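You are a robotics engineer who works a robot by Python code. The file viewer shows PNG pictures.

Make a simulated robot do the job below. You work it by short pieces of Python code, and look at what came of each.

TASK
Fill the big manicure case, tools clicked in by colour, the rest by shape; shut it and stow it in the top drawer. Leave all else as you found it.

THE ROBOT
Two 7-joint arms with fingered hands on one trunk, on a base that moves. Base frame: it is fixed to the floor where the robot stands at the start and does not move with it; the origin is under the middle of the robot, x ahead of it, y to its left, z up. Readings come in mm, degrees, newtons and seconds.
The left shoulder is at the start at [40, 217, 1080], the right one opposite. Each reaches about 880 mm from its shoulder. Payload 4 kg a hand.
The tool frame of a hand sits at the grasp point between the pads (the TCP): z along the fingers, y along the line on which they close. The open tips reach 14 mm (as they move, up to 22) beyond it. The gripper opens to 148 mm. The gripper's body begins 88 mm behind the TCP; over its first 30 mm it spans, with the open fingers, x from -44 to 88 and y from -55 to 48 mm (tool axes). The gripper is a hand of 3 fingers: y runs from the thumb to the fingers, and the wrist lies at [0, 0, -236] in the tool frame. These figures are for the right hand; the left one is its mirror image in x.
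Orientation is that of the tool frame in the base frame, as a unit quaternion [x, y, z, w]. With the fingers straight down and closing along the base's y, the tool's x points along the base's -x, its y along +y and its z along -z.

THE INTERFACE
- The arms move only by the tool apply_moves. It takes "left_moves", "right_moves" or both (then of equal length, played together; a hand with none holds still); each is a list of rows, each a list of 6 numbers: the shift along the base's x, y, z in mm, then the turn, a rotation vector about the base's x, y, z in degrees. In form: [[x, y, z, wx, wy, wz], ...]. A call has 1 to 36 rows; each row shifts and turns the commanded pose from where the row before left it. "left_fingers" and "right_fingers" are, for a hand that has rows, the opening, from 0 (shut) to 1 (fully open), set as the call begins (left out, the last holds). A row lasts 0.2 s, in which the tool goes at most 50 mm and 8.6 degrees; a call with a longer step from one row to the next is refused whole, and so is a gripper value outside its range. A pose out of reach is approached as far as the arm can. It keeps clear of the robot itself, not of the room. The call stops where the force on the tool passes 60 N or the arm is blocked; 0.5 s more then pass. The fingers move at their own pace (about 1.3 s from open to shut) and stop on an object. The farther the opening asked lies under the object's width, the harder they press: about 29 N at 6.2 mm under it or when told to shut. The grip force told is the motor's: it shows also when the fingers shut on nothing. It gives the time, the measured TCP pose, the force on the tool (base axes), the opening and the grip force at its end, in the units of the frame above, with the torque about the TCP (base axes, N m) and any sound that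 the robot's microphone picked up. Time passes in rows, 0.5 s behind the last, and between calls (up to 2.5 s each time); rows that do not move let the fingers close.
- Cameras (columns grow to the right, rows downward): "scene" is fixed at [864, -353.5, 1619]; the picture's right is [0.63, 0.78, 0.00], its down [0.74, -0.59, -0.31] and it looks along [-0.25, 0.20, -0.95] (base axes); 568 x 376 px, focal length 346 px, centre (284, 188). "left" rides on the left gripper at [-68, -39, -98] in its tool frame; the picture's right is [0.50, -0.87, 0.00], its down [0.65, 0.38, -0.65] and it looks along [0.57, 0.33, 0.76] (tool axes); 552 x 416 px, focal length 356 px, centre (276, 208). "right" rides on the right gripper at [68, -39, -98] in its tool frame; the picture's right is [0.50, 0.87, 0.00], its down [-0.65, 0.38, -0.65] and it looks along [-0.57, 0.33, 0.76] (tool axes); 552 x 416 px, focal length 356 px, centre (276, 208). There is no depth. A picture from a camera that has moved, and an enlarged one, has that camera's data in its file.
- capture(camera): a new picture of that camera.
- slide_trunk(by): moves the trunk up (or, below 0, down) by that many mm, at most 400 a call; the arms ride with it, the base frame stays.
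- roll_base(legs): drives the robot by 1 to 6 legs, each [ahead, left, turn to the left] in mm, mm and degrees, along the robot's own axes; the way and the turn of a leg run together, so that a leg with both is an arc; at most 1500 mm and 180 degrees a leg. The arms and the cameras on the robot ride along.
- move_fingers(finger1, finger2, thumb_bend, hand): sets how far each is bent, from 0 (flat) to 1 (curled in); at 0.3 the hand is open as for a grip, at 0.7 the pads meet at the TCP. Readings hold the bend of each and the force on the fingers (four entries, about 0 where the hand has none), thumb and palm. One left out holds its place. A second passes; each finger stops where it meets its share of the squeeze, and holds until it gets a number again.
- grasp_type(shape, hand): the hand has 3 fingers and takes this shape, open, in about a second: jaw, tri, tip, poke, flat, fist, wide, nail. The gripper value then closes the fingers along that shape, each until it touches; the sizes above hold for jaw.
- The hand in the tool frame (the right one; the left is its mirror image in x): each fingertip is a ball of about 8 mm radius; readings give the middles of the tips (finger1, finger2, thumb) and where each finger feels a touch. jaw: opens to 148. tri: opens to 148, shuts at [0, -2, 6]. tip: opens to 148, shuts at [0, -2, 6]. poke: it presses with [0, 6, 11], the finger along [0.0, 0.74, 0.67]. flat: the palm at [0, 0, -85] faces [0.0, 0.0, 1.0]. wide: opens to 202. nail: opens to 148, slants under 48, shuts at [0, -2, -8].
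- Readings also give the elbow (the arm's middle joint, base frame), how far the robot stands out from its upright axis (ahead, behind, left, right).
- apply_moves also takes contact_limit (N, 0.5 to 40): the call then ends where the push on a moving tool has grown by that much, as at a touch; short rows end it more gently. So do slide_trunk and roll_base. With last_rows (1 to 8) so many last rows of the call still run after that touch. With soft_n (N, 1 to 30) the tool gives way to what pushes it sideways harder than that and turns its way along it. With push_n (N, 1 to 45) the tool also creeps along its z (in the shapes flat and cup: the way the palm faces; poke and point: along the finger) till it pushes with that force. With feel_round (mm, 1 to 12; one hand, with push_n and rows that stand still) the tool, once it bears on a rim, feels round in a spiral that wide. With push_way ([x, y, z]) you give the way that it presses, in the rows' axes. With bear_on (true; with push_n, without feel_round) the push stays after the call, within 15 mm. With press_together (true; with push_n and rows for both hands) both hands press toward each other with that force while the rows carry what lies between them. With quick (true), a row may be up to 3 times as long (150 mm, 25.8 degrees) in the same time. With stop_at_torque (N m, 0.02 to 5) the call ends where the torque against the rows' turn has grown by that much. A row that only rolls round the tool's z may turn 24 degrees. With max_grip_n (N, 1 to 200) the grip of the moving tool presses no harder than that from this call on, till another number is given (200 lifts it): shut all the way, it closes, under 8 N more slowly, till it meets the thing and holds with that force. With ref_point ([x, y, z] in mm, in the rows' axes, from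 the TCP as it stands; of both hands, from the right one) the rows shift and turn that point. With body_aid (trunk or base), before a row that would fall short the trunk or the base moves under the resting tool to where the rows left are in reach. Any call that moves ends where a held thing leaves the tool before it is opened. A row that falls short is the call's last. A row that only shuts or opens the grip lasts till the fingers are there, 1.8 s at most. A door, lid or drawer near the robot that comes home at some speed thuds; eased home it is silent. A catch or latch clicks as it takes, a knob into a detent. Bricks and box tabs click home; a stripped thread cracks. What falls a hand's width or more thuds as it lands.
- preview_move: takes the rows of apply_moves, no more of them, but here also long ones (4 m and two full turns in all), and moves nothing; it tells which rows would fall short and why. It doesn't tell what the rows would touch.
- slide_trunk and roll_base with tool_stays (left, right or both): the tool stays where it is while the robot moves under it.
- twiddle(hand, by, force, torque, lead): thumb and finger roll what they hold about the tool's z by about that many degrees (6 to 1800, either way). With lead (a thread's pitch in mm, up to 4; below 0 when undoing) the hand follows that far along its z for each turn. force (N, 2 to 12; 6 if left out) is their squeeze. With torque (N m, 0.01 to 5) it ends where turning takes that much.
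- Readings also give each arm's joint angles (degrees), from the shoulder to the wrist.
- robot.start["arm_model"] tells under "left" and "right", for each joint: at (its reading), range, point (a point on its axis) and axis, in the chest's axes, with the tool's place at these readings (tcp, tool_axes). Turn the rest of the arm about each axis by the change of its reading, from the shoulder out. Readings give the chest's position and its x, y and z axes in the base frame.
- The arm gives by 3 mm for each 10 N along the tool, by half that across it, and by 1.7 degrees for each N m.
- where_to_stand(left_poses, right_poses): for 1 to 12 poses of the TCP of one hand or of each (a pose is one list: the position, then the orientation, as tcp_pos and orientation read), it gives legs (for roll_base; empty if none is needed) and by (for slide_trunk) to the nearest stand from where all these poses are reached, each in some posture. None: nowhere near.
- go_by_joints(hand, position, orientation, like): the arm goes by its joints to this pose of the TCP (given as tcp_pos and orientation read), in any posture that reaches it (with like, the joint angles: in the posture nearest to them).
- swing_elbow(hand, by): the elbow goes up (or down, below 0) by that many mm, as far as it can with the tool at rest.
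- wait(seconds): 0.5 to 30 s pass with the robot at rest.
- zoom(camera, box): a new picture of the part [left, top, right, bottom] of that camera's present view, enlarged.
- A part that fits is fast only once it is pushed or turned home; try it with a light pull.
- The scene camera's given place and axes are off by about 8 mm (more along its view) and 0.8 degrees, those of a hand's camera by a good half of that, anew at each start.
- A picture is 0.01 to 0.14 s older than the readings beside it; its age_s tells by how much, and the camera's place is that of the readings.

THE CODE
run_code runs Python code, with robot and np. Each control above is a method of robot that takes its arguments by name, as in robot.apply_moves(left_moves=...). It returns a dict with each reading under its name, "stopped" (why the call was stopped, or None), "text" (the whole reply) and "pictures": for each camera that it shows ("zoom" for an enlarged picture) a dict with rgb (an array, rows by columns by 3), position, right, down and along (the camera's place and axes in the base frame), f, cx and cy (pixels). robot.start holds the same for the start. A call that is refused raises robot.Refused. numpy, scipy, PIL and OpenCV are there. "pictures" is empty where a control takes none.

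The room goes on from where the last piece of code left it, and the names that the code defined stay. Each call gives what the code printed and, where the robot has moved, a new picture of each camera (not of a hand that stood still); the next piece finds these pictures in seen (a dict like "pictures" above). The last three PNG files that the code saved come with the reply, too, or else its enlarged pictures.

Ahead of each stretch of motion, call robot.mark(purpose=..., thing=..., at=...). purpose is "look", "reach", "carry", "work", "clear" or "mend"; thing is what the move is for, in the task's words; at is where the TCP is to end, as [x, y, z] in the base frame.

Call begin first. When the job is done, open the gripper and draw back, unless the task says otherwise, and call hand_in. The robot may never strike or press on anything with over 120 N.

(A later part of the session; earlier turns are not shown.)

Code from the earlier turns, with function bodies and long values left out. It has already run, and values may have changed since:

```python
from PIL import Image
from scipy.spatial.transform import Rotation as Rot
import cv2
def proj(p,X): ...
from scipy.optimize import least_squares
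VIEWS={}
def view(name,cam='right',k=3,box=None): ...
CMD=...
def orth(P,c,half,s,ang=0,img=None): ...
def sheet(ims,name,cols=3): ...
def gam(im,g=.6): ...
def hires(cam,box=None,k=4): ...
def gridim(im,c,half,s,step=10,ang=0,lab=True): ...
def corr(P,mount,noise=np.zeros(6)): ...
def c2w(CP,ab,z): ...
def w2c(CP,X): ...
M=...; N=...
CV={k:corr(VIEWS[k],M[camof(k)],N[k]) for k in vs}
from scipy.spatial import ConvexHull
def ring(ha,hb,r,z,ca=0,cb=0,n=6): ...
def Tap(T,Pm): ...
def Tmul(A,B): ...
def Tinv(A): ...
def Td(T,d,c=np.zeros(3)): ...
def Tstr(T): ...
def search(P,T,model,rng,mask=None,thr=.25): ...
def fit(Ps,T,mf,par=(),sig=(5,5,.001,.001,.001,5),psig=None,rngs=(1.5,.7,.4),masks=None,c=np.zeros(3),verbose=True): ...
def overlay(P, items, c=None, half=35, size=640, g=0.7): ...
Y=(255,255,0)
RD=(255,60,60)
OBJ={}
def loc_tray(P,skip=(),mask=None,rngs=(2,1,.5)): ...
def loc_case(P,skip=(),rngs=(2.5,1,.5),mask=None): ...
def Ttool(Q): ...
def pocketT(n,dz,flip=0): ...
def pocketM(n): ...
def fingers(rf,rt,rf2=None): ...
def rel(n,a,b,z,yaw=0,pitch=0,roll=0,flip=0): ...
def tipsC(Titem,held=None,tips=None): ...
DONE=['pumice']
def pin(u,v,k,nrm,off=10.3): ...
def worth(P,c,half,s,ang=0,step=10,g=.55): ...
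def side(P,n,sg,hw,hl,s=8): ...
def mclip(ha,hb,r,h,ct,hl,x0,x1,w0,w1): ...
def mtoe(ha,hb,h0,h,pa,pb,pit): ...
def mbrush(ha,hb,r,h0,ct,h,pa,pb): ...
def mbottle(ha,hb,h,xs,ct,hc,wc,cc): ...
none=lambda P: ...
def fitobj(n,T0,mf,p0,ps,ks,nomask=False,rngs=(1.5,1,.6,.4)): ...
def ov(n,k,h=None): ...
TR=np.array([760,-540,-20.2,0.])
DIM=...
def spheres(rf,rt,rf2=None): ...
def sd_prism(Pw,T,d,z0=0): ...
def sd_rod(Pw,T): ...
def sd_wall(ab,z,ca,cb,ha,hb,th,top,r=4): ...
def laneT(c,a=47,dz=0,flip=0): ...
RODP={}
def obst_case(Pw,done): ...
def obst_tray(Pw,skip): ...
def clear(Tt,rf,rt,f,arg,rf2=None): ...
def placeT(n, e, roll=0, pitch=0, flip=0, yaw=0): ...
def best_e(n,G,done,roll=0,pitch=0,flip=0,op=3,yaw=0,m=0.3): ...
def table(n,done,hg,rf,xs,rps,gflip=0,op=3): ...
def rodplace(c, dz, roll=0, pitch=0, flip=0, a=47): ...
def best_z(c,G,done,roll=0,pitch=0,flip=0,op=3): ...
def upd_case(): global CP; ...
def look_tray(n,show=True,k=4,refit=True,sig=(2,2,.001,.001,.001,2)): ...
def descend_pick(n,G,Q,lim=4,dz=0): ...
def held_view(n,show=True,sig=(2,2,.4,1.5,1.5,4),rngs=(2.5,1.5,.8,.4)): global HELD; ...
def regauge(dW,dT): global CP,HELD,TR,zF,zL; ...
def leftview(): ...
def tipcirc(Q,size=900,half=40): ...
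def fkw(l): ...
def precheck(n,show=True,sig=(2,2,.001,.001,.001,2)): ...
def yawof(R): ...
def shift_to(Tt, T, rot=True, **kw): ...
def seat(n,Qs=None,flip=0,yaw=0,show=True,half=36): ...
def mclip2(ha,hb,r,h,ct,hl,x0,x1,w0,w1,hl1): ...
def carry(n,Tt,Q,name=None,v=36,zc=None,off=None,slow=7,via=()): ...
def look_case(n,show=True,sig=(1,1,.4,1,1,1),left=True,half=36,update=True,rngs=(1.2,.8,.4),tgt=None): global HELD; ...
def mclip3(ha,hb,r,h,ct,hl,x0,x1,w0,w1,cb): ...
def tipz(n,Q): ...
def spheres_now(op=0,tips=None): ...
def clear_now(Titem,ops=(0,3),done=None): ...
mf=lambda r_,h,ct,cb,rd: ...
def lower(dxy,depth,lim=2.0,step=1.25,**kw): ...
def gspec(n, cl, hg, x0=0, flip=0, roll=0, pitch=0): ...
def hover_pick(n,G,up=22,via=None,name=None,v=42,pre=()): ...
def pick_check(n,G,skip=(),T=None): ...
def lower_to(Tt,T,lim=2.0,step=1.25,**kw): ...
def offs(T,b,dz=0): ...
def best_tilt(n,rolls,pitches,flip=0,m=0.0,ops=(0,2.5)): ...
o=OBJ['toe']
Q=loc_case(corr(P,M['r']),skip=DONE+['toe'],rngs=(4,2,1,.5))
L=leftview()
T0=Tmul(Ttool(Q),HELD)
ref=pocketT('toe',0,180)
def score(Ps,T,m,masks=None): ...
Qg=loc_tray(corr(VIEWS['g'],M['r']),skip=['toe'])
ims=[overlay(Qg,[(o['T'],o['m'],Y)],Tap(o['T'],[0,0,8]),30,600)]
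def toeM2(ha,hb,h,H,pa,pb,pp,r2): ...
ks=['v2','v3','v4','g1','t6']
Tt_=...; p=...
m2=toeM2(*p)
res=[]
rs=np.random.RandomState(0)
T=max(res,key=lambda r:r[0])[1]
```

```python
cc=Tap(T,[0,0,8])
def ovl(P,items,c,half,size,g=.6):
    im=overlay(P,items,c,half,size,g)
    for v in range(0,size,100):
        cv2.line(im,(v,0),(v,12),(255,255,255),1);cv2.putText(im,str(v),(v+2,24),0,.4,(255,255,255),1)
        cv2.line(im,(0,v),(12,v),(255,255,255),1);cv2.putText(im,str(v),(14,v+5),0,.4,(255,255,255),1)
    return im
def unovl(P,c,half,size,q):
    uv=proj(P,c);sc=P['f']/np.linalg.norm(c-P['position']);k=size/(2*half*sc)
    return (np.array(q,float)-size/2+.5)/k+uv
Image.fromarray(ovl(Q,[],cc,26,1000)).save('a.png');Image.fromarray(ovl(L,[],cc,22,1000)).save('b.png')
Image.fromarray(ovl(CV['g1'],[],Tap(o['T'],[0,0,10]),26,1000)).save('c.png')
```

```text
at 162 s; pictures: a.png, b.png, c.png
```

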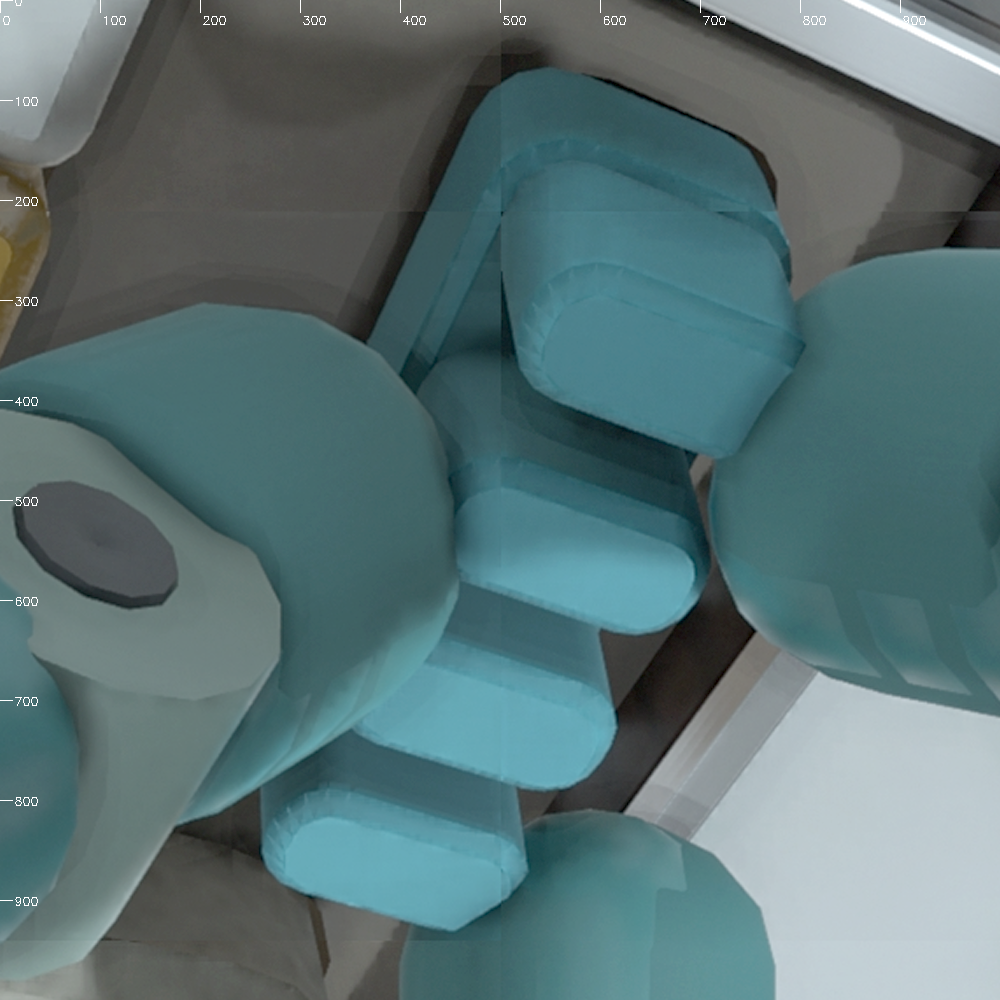

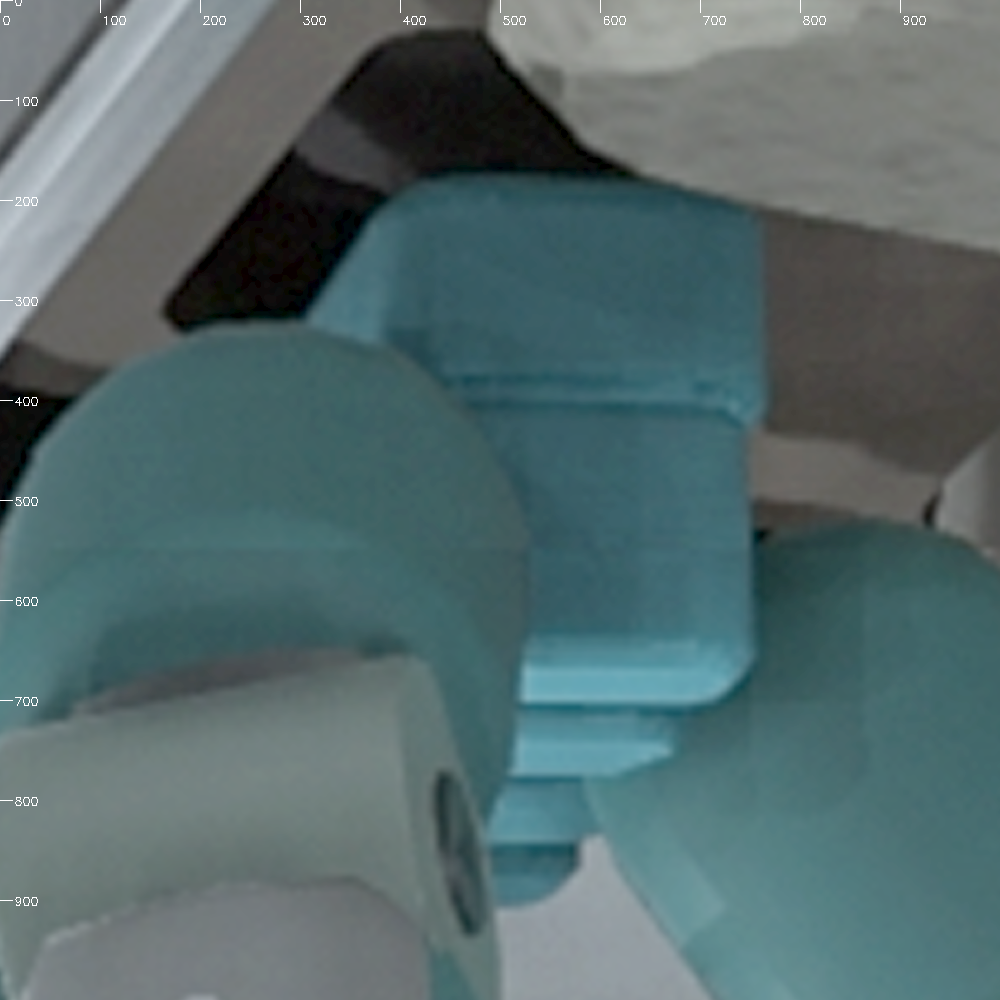

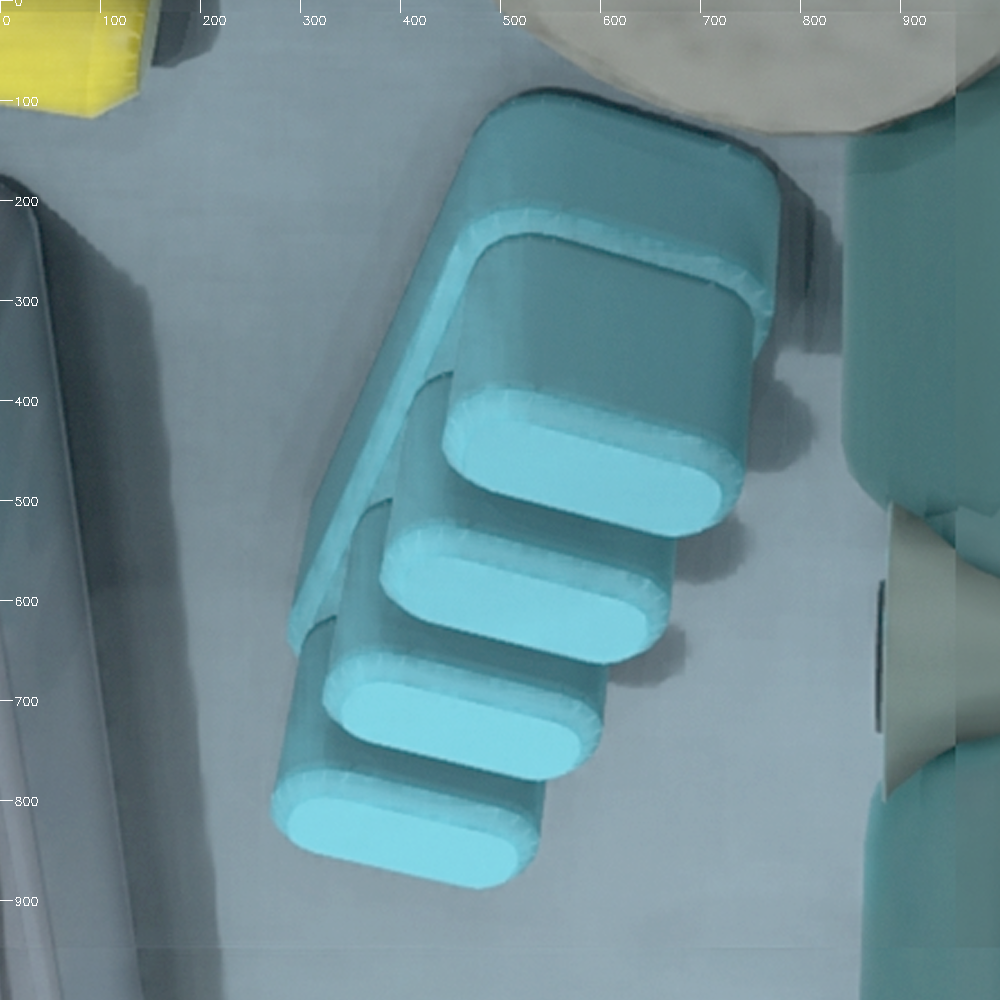

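```python
def toeM3(ha,hb,pa,pb,pp,H,ch=1.0,h=9.):
    base=np.vstack([ring(ha-ch*.7,hb-ch*.7,4-ch*.7,0),ring(ha,hb,4,ch*.7),ring(ha,hb,4,h-ch),ring(ha-ch,hb-ch,4-ch,h)])
    return [('hull',base)]+[('hull',np.vstack([ring(pa,pb,pa*.9,h,ca=(i-1.5)*pp),ring(pa,pb,pa*.9,H-ch,ca=(i-1.5)*pp),ring(pa-ch,pb-ch,pa*.9-ch,H,ca=(i-1.5)*pp)])) for i in range(4)]
def sil(P,T,V,q):
    uv=proj(P,Tap(T,V));H=ConvexHull(uv);sc=P['f']/np.linalg.norm(T[0]-P['position'])
    return (q@H.equations[:,:2].T+H.equations[:,2]).max(1)/sc
obsQ={0:[(368,343),(410,252),(470,122),(500,87),(550,69),(650,98),(740,142),(775,195),(790,260)],4:[(520,365),(550,399),(690,453)],3:[(710,565),(640,634),(600,627),(520,603),(690,465)],2:[(617,725),(550,790),(400,750),(600,630)],1:[(261,800),(264,858),(300,893),(440,928),(518,790),(526,865)]}
obsL={0:[(312,308),(350,245),(400,190),(470,174),(640,177),(764,250),(764,400)],1:[(750,480),(752,640),(720,698),(600,703)],4:[(580,860),(510,905)]}
obsG={0:[(314,495),(380,345),(470,140),(550,90),(730,145),(778,200),(772,310),(288,635)],4:[(443,450),(500,497),(670,536),(745,480),(750,360),(455,320)],3:[(380,575),(450,628),(600,663),(670,600)],2:[(323,695),(400,750),(540,780),(603,720)],1:[(272,805),(330,859),(480,888),(540,845),(545,790),(295,670)]}
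# which end of the model is nearest the right camera?
print(Tap(Tinv(T),Q['position']),Tap(Tinv(o['T']),CV['g1']['position']))
cg=Tap(o['T'],[0,0,10])
def rs_(x):
    m=toeM3(*x[9:]);Ta=Td(T,x[:6],np.array([0,0,10.]));Tg=Td(o['T'],np.r_[x[6:8],0,0,0,x[8]]);e=[]
    for P_,Tx,ob,c_,hf in((Q,Ta,obsQ,cc,26),(L,Ta,obsL,cc,22),(CV['g1'],Tg,obsG,cg,26)):
        for k,v in ob.items(): e.append(sil(P_,Tx,m[k][1],unovl(P_,c_,hf,1000,v)))
    return np.concatenate(e)
p0=np.array([19.25,7.85,3.5,6.9,10.25,20.5])
sol=least_squares(lambda x:np.r_[rs_(x)/.1,(x[9:]-p0)/.3],np.r_[np.zeros(9),p0],loss='soft_l1');x=sol.x
T3=Td(T,x[:6],np.array([0,0,10.]));m3=toeM3(*x[9:]);print(x,rs_(x).round(2));print(Tstr(Tmul(Tinv(ref),T3)))
sheet([overlay(P_,[(T3,m3,Y),(ref,pocketM('toe'),RD)],Tap(T,[0,0,8]),30,700) for P_ in (Q,L)],'a.png',2)
```

```text
[ 59.88  33.74 118.31] [-125.18  -27.37  116.85]
[-0.2   0.19 -0.65  2.3   2.89 -1.71  0.41  0.82  0.22 19.47  8.1  25.    4.48  0.04 22.46] [ 0.13  0.08  0.02 -0.25 -0.27  0.12  0.03  0.05 -0.04 -2.3  -4.61 -1.17  2.79  1.27 -0.85 -5.35 -0.85  2.6   1.11 -5.55 -0.77  0.32 -0.03 -2.12 -0.5  -0.43  1.96 -0.34
  0.06  0.21  0.27 -0.1  -0.09  0.32  0.6  -0.01  0.08 -3.53  0.72 -0.09  0.04  0.03  0.03  0.22 -0.04 -0.39 -0.38  0.09 -0.03 -3.9  -0.32  1.75  0.81  2.39  0.17 -4.48
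 -0.27  1.37  0.21 -4.46 -0.01  1.38  1.82 -1.8   0.    1.7   0.49  2.14]
[1.19 1.53 3.14] ypr [  3.07   4.1  -12.67]
at 162 s; pictures: a.png
```

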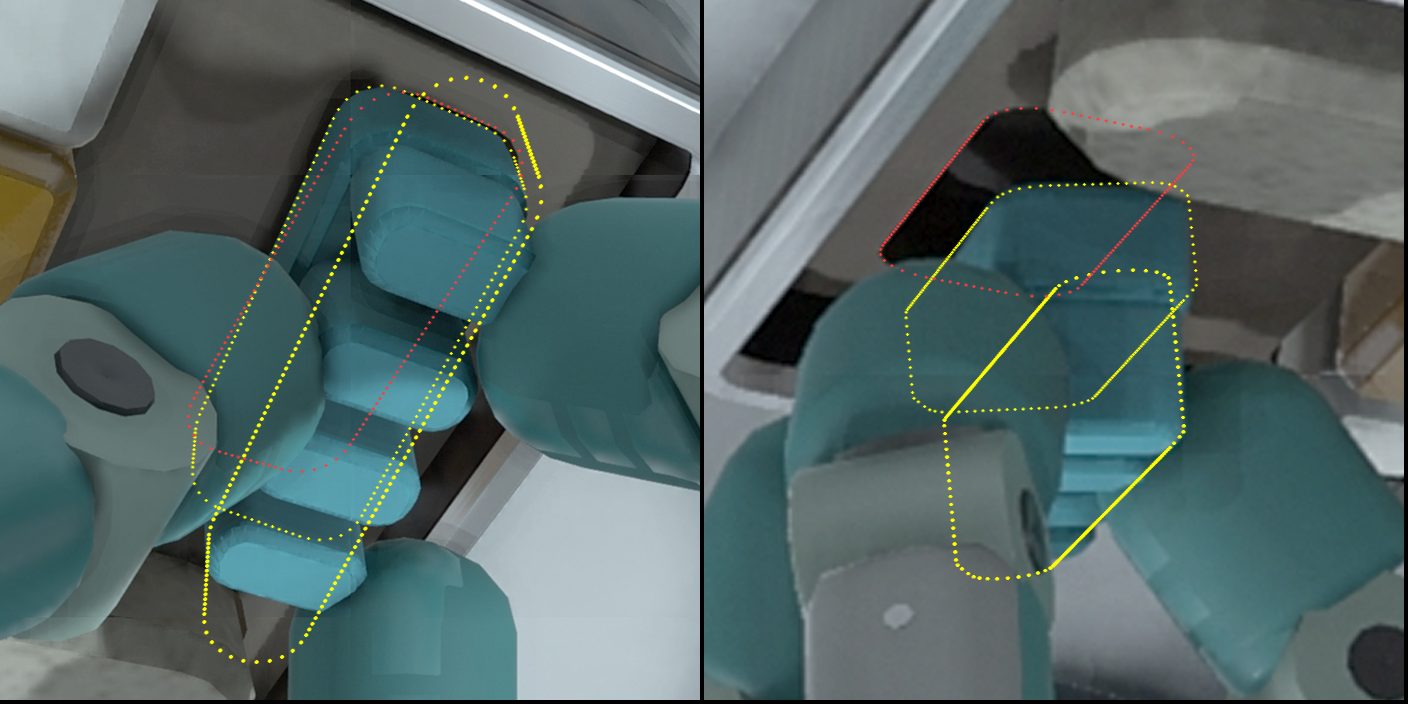

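```python
obsG={(0 if k==0 else 5-k):v for k,v in obsG.items()}
sol=least_squares(lambda x:np.r_[rs_(x)/.1,(x[9:]-p0)/.2],np.r_[np.zeros(9),p0],loss='soft_l1');x=sol.x
T3=Td(T,x[:6],np.array([0,0,10.]));m3=toeM3(*x[9:]);print(x,rs_(x).round(2));print(Tstr(Tmul(Tinv(ref),T3)))
sheet([overlay(P_,[(T3,m3,Y),(ref,pocketM('toe'),RD)],Tap(T,[0,0,8]),30,700) for P_ in (Q,L)],'a.png',2)
print('target',Tstr(Tmul(Tinv(ref),placeT('toe',4,-13,0,180))))
```

```text
[-0.29 -0.02 -0.08  0.07 -0.75 -1.25  0.1   0.77  0.41 19.3   8.    3.61  6.94 10.22 20.84] [ 0.07  0.05  0.03 -0.14 -0.09  0.17 -0.02  0.12 -0.14  0.05  0.01  0.04 -0.08 -0.02 -0.1   0.07  0.04  0.06 -0.03 -0.07  0.06  0.18  0.12  0.11 -0.18 -0.   -0.13  0.02
  0.18  0.04  0.01  0.06 -0.04  0.15 -0.09 -0.32  0.25  0.12 -0.29  0.07  0.   -0.05 -0.12  0.12 -0.1  -0.09 -0.02  0.28 -0.05  0.06 -0.06  0.15 -0.03  0.3  -0.04 -0.05
 -0.03 -0.   -0.03 -0.02 -0.01  0.01 -0.08  0.09 -0.02  0.06 -0.03  0.1 ]
[1.76 2.09 3.56] ypr [ 3.7   1.85 -9.04]
target [-0.   -0.46 -2.23] ypr [  0.   0. -13.]
at 162 s; pictures: a.png
```

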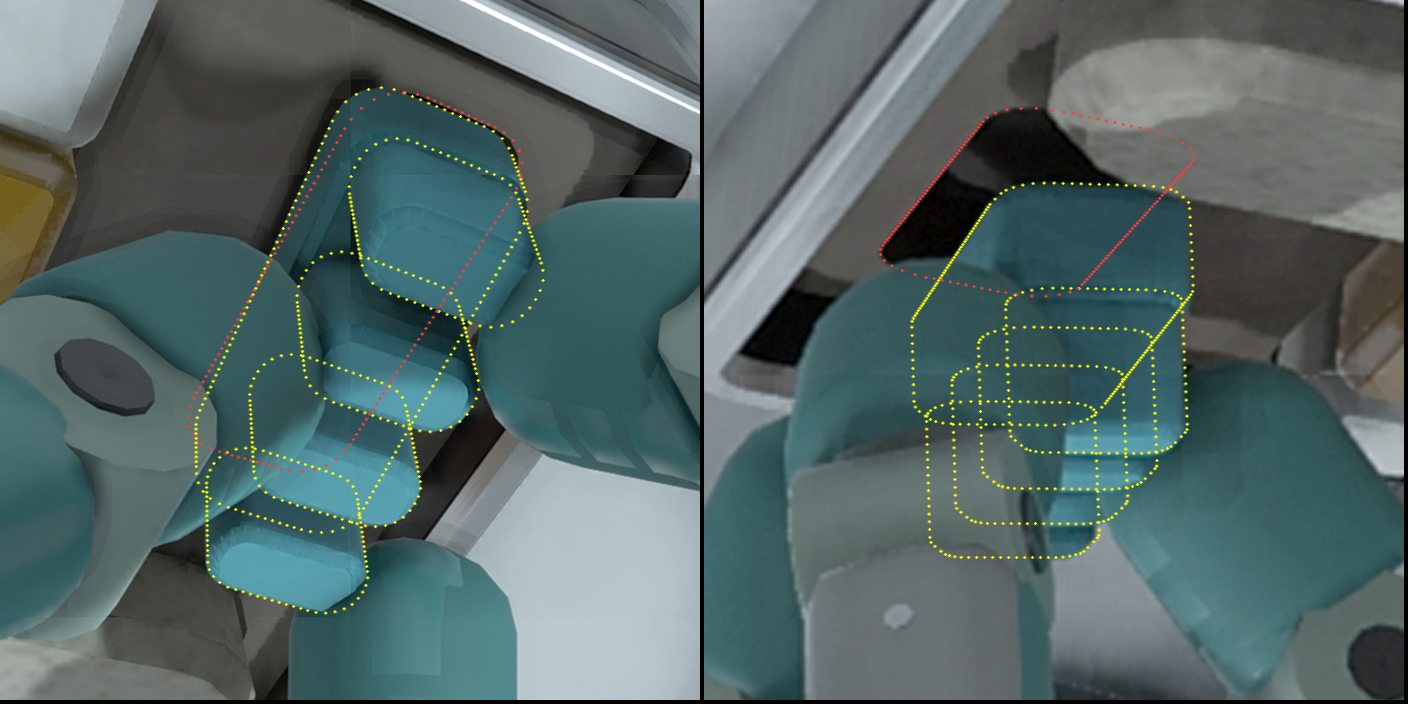

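```python
HELD=Tmul(Tinv(Ttool(Q)),T3);o['m']=m3
print(best_tilt('toe',[-7,-9,-11,-13],[-2,0,2],180)[:8])
for ro in(-9,-11,-13):
    for e in(3,4,5): print(ro,e,clear_now(placeT('toe',e,ro,0,180),(0,2.5)))
```

```text
[(5.0, -11, -2, 'wall'), (5.0, -13, -2, 'bottle'), (5.0, -13, 2, 'bottle'), (4.5, -11, 0, 'wall'), (4.5, -11, 2, 'wall'), (4.0, -9, -2, 'wall'), (4.0, -13, 0, 'bottle'), (3.5, -9, 2, 'wall')]
-9 3 [(0.3, 'wall'), (0.7, 'wall'), (2.4, 'bottle')]
-9 4 [(-0.6, 'wall'), (0.1, 'wall'), (1.7, 'bottle')]
-9 5 [(-1.4, 'wall'), (-0.5, 'wall'), (1.1, 'bottle')]
-11 3 [(1.3, 'wall'), (1.6, 'wall'), (1.6, 'bottle')]
-11 4 [(0.4, 'wall'), (0.9, 'wall'), (1.0, 'bottle')]
-11 5 [(-0.4, 'wall'), (0.3, 'wall'), (0.4, 'bottle')]
-13 3 [(2.2, 'wall'), (2.5, 'wall'), (0.9, 'bottle')]
-13 4 [(1.3, 'wall'), (1.8, 'wall'), (0.2, 'bottle')]
-13 5 [(0.5, 'wall'), (1.1, 'wall'), (-0.3, 'bottle')]
at 162 s; pictures: none, as the robot has not moved
```

```python
Tt=placeT('toe',-1.2,-11,0,180)
robot.mark(purpose='carry',thing='toe separator',at=(CMD['right'][0]+[0,0,-6]).tolist())
shift_to(Tt,T3)
Q,T=look_case('toe',sig=(.7,.7,.5,1,1,1),rngs=(.8,.5,.3),half=30,tgt=Tt)
```

```text
shift [-1.03  2.57 -0.94 -1.78  2.02 -3.66]
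right t 162.9 tcp [ 773.24 -251.33  850.41] err [ 1.46 -0.57 -4.14] rot [ 0.2  -0.18 -0.04] F [-0.2, -0.7, -0.2] gap 12.8 grip 4.7 stopped None
   tips [[15.2, 6.8, 8.0], [-14.6, 10.0, 8.1], [-0.6, -16.3, 6.3]] ff [1.8, 2.8, 0.1, 0.1, 4.8, 0.0]
  >> right_touch: [[17.5, 1.4, 7.9], [-14.0, 3.6, 7.3], [-0.8, -10.3, 6.8]]
loc case [ 0.9  -1.05 -0.21] [0.02 0.03 0.01] n 64 med 0.01
tool-cmd [ 2.41 -1.64 -4.4 ]
loc case [ 0.13  0.81 -0.4 ] [ 0.07 -0.04  0.09] n 617 med 0.12
carried [-0.1  -0.63  3.22] ypr [  0.32  -0.3  -10.79] 
seen    [-0.12 -0.59  3.19] ypr [  0.56  -0.07 -10.78]
target  [0.  0.  2.7] ypr [  0.   0. -11.]
at 163 s; pictures: scene, right, a.png
```

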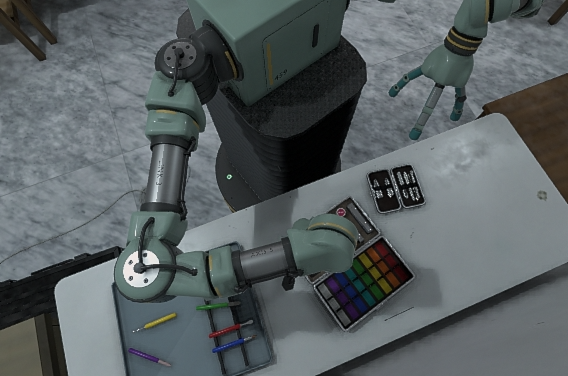

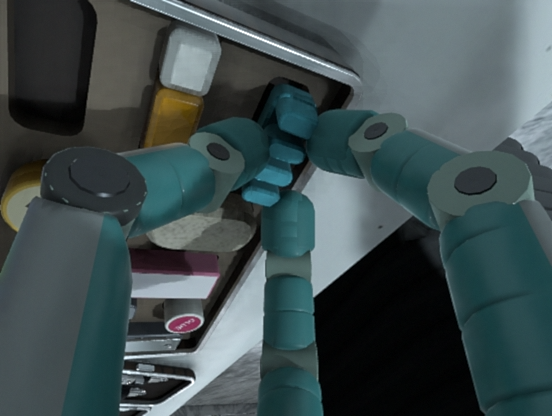

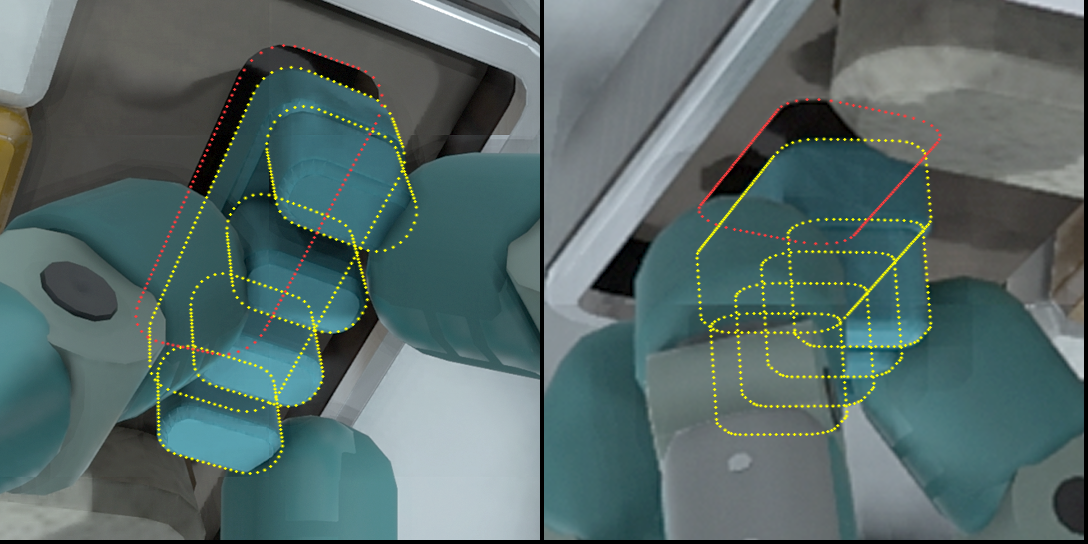

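```python
Tt=placeT('toe',4.3,-11,0,180)
lower_to(Tt,T,max_grip_n=6)
Q,T=look_case('toe',sig=(.7,.7,1.5,1,1,1),rngs=(1.2,.8,.5,.3),half=30,tgt=Tt)
```

```text
lower [ 0.27 -0.18 -5.99  0.08  0.21 -0.56]
right t 164.3 tcp [ 772.95 -251.73  845.5 ] err [ 0.89 -0.79 -3.06] rot [ 0.57  0.05 -0.26] F [0.2, 0.3, -0.7] gap 12.3 grip 3.7 stopped None
   tips [[13.5, 7.5, 8.4], [-15.9, 8.8, 8.0], [-0.1, -17.0, 5.5]] ff [1.3, 2.4, 0.0, 0.1, 3.9, 0.0]
  >> right_touch: [[13.3, 0.5, 7.4], [-14.1, 3.3, 7.2], [-0.9, -10.6, 5.9]]
loc case [ 1.15 -1.32 -1.05] [ 0.05  0.02 -0.04] n 43 med 0.02
tool-cmd [ 2.03 -2.22 -4.18]
loc case [ 0.18  0.82 -0.3 ] [ 0.07 -0.05  0.09] n 599 med 0.12
carried [ 0.47 -0.88 -2.59] ypr [ -0.17   0.32 -11.27] 
seen    [ 0.44 -1.5  -2.04] ypr [ -0.15   0.33 -14.84]
target  [ 0.   -0.42 -2.8 ] ypr [  0.   0. -11.]
at 164 s; pictures: scene, right, a.png
```

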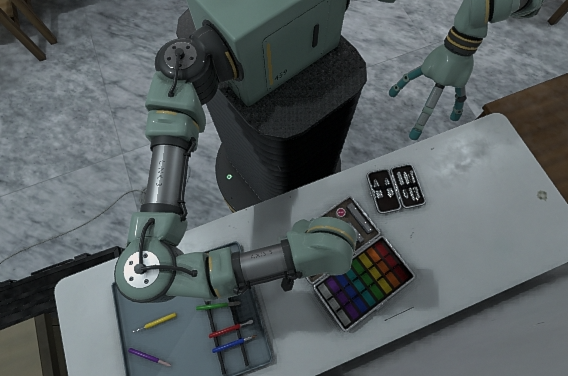

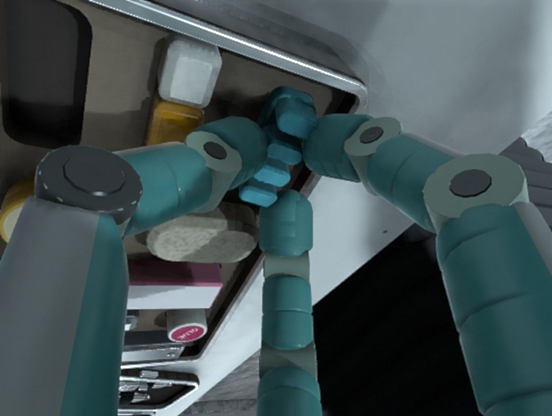

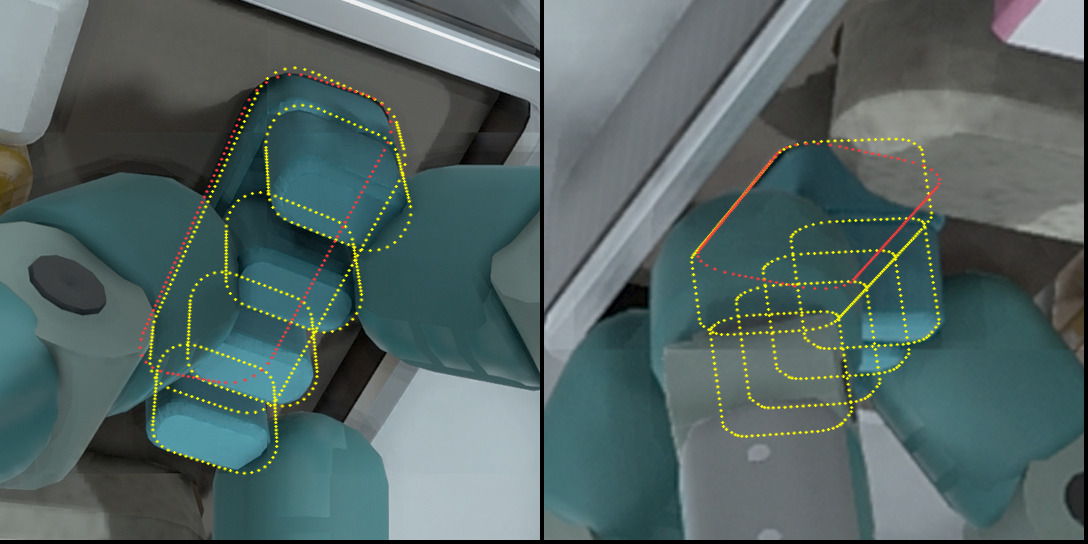

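```python
L=leftview();res=[];rs=np.random.RandomState(1)
for k in range(16):
    Ti=Tmul(Tmul(ref,(np.array([0,0.,-2.5]),Rot.from_euler('X',-13,degrees=True))),(rs.randn(3)*.5,Rot.from_rotvec(np.radians(rs.randn(3)*[2.5,1,1]))))
    Tk,_=fit([Q,L],Ti,lambda:m3,masks=[none(Q),none(L)],sig=(2,2,2,4,4,4),rngs=(.8,.5,.3),c=np.array([0,0,10.]),verbose=False)
    res.append((score([Q,L],Tk,m3),Tk))
res.sort(key=lambda r:-r[0])
for s,Tk in res[:5]: print(s,Tstr(Tmul(Tinv(ref),Tk)))
T=res[0][1]
sheet([overlay(P_,[(T,m3,Y),(ref,pocketM('toe'),RD)],Tap(T,[0,0,8]),26,700) for P_ in (Q,L)]+[overlay(P_,[],Tap(T,[0,0,8]),26,700,.55) for P_ in (Q,L)],'a.png',2)
```

```text
loc case [ 0.13  0.81 -0.34] [ 0.07 -0.04  0.09] n 597 med 0.12
384 [ 0.42 -0.64 -2.24] ypr [ -1.4    0.14 -13.55]
376 [ 0.45 -0.55 -2.47] ypr [ -1.4   -0.38 -13.17]
360 [ 0.41 -0.72 -2.4 ] ypr [ -0.25   0.06 -14.59]
351 [ 0.4  -0.58 -2.22] ypr [ -0.24   0.4  -14.2 ]
351 [ 0.25 -0.87 -2.52] ypr [ -0.05   0.28 -14.55]
at 164 s; pictures: a.png
```

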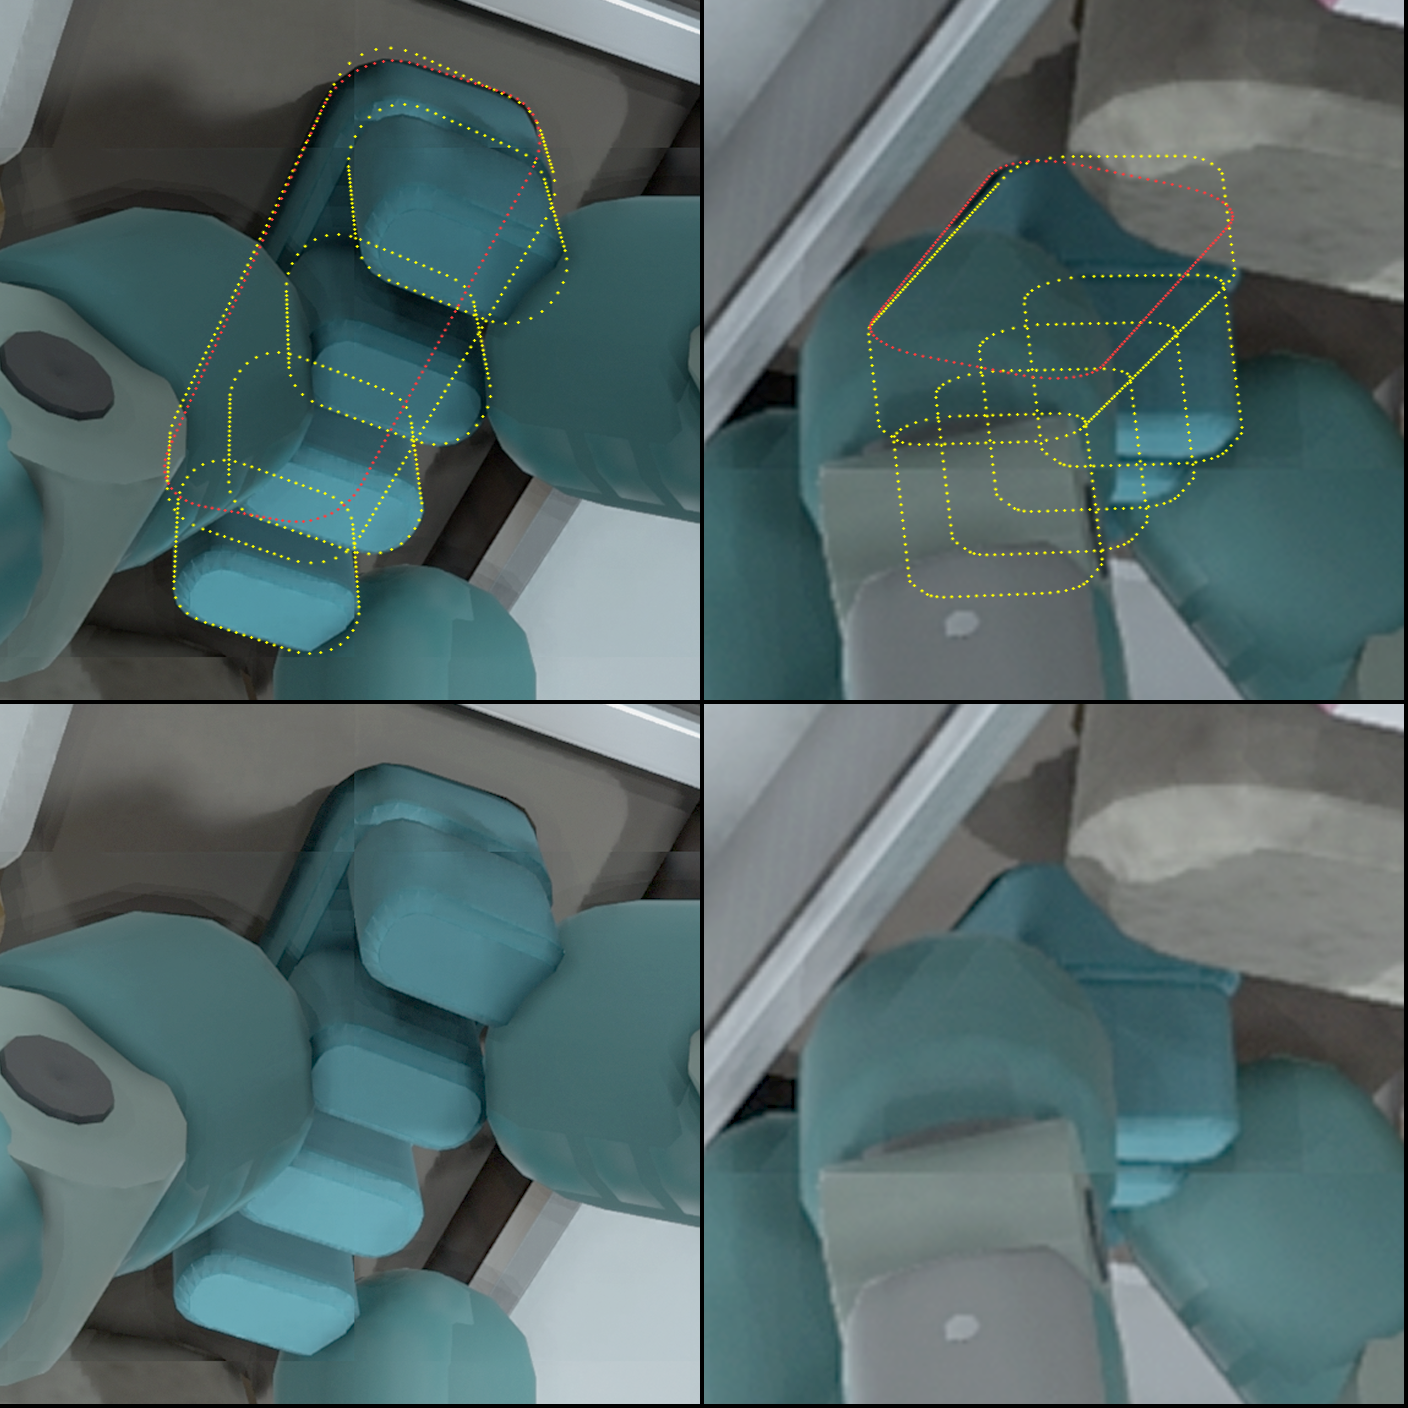

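```python
robot.mark(purpose='clear',thing='toe separator',at=CMD['right'][0].tolist())
fingers(20.5,20.0,21.5)
P=view('h',k=4);Q=loc_case(corr(P,M['r']),skip=DONE+['toe'],rngs=(4,2,1,.5));L=leftview()
seat('toe',[Q,L],180,half=30)
```

```text
right t 165.8 tcp [ 772.97 -251.73  845.58] err [ 0.92 -0.79 -2.98] rot [ 0.56  0.04 -0.27] F [-0.13, 0.15, -0.22] gap 22.7 grip 0.1 stopped None
   tips [[19.5, 10.3, 8.2], [-21.4, 12.5, 8.1], [-0.3, -21.5, 5.0]] ff [0.0, 0.0, 0.0, 0.1, 0.1, 0.0]
loc case [ 1.13 -1.31 -1.22] [ 0.07  0.03 -0.04] n 39 med 0.02
loc case [ 0.13  0.88 -0.31] [ 0.06 -0.05  0.09] n 588 med 0.13
seat toe [ 0.24 -0.25 -7.7 ] ypr [-1.44  0.12 -3.24]
at 166 s; pictures: scene, right, b.png
```

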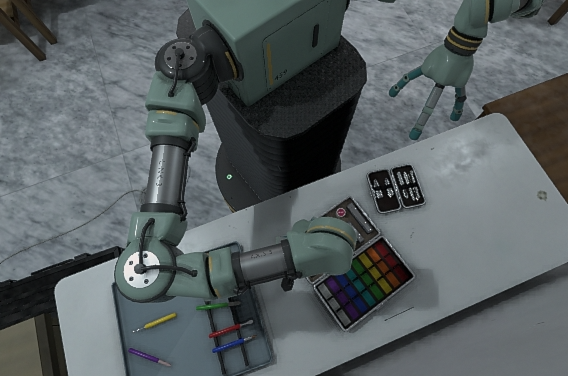

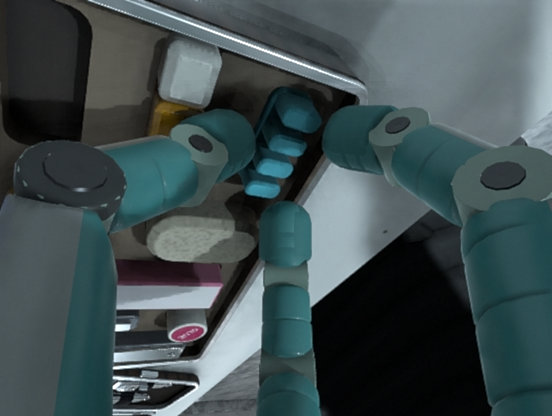

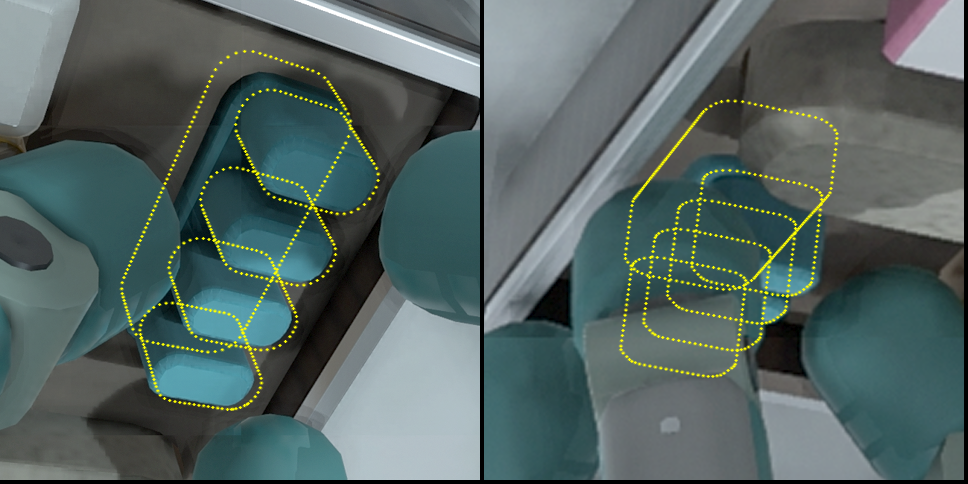

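```python
DONE.append('toe');OBJ['toe']['on']=0
for n in OBJ:
    if OBJ[n].get('on',1): print(n,Tstr(OBJ[n]['T']),w2c(TR,OBJ[n]['T'][0][None]).round(1),OBJ[n].get('par'))
print(DIM['brush'],RODP)
```

```text
blue [ 848.99 -508.18  828.74] ypr [69.76  0.04 -0.02] [[70.1 58.8]] [68.55  4.56]
red [ 820.92 -497.82  828.81] ypr [69.78  0.1   1.46] [[40.2 58.8]] [68.45  4.59]
green [ 763.09 -490.43  828.99] ypr [58.09 -0.18  1.13] [[-16.6  45.7]] [68.57  4.52]
orange [ 736.67 -466.92  828.94] ypr [69.79 -0.01  0.47] [[-49.5  58.7]] [68.67  4.56]
white [ 637.24 -517.06  824.5 ] ypr [64.73 -0.   -0.  ] [[-125.5  -22.7]] [66.58  4.52]
yellow [ 716.   -596.03  822.23] ypr [-106.69    0.02   -0.23] [[-24.4 -69.6]] [69.21  4.45]
purple [ 752.22 -660.47  822.03] ypr [33.19  0.32  1.04] [[  31.9 -117.6]] [69.34  4.4 ]
teal [ 837.48 -656.3   822.9 ] ypr [-113.6   -0.     0. ] [[110.5 -84.2]] [70.32  4.76]
brush [ 681.72 -441.79  817.9 ] ypr [-5.93 -0.   -0.  ] [[-109.8   63.3]] [21.88  9.53  5.11 12.01  1.29 20.71  4.19  4.97]
(21.85, 9.4, 5, 20.6) {}
at 166 s; pictures: none, as the robot has not moved
```

```python
Ps=corr(hires('scene',[100,230,290,376],5),M['s'],N['s'])
c=c2w(TR,[-4.5,-10],823)[0]
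im=gam(orth(Ps,c,(150,165),3.4,TR[2]),.6);Image.fromarray(gridim(im,[-4.5,-10],(150,165),3.4,20)).save('a.png')
ob=OBJ['brush'];ims=[]
for k,P_ in list(CV.items())+[('g',Qg)]:
    uv=proj(P_,ob['T'][0]);h,w=P_['rgb'].shape[:2];d=np.linalg.norm(P_['position']-ob['T'][0])
    if 30<uv[0]<w-30 and 30<uv[1]<h-30 and d<500 and (ob['T'][0]-P_['position'])@P_['along']>0: print(k,d);ims.append(overlay(P_,[(ob['T'],ob['m'],Y)],Tap(ob['T'],[0,0,8]),45,460))
sheet(ims[:9],'b.png',3)
```

```text
v2 244.46994032183926
v3 192.12151073478722
v4 172.6948981359648
g1 147.8453584956711
t5 266.5066421284301
t7 320.83185643686915
g 211.74906721821904
at 166 s; pictures: a.png, b.png
```

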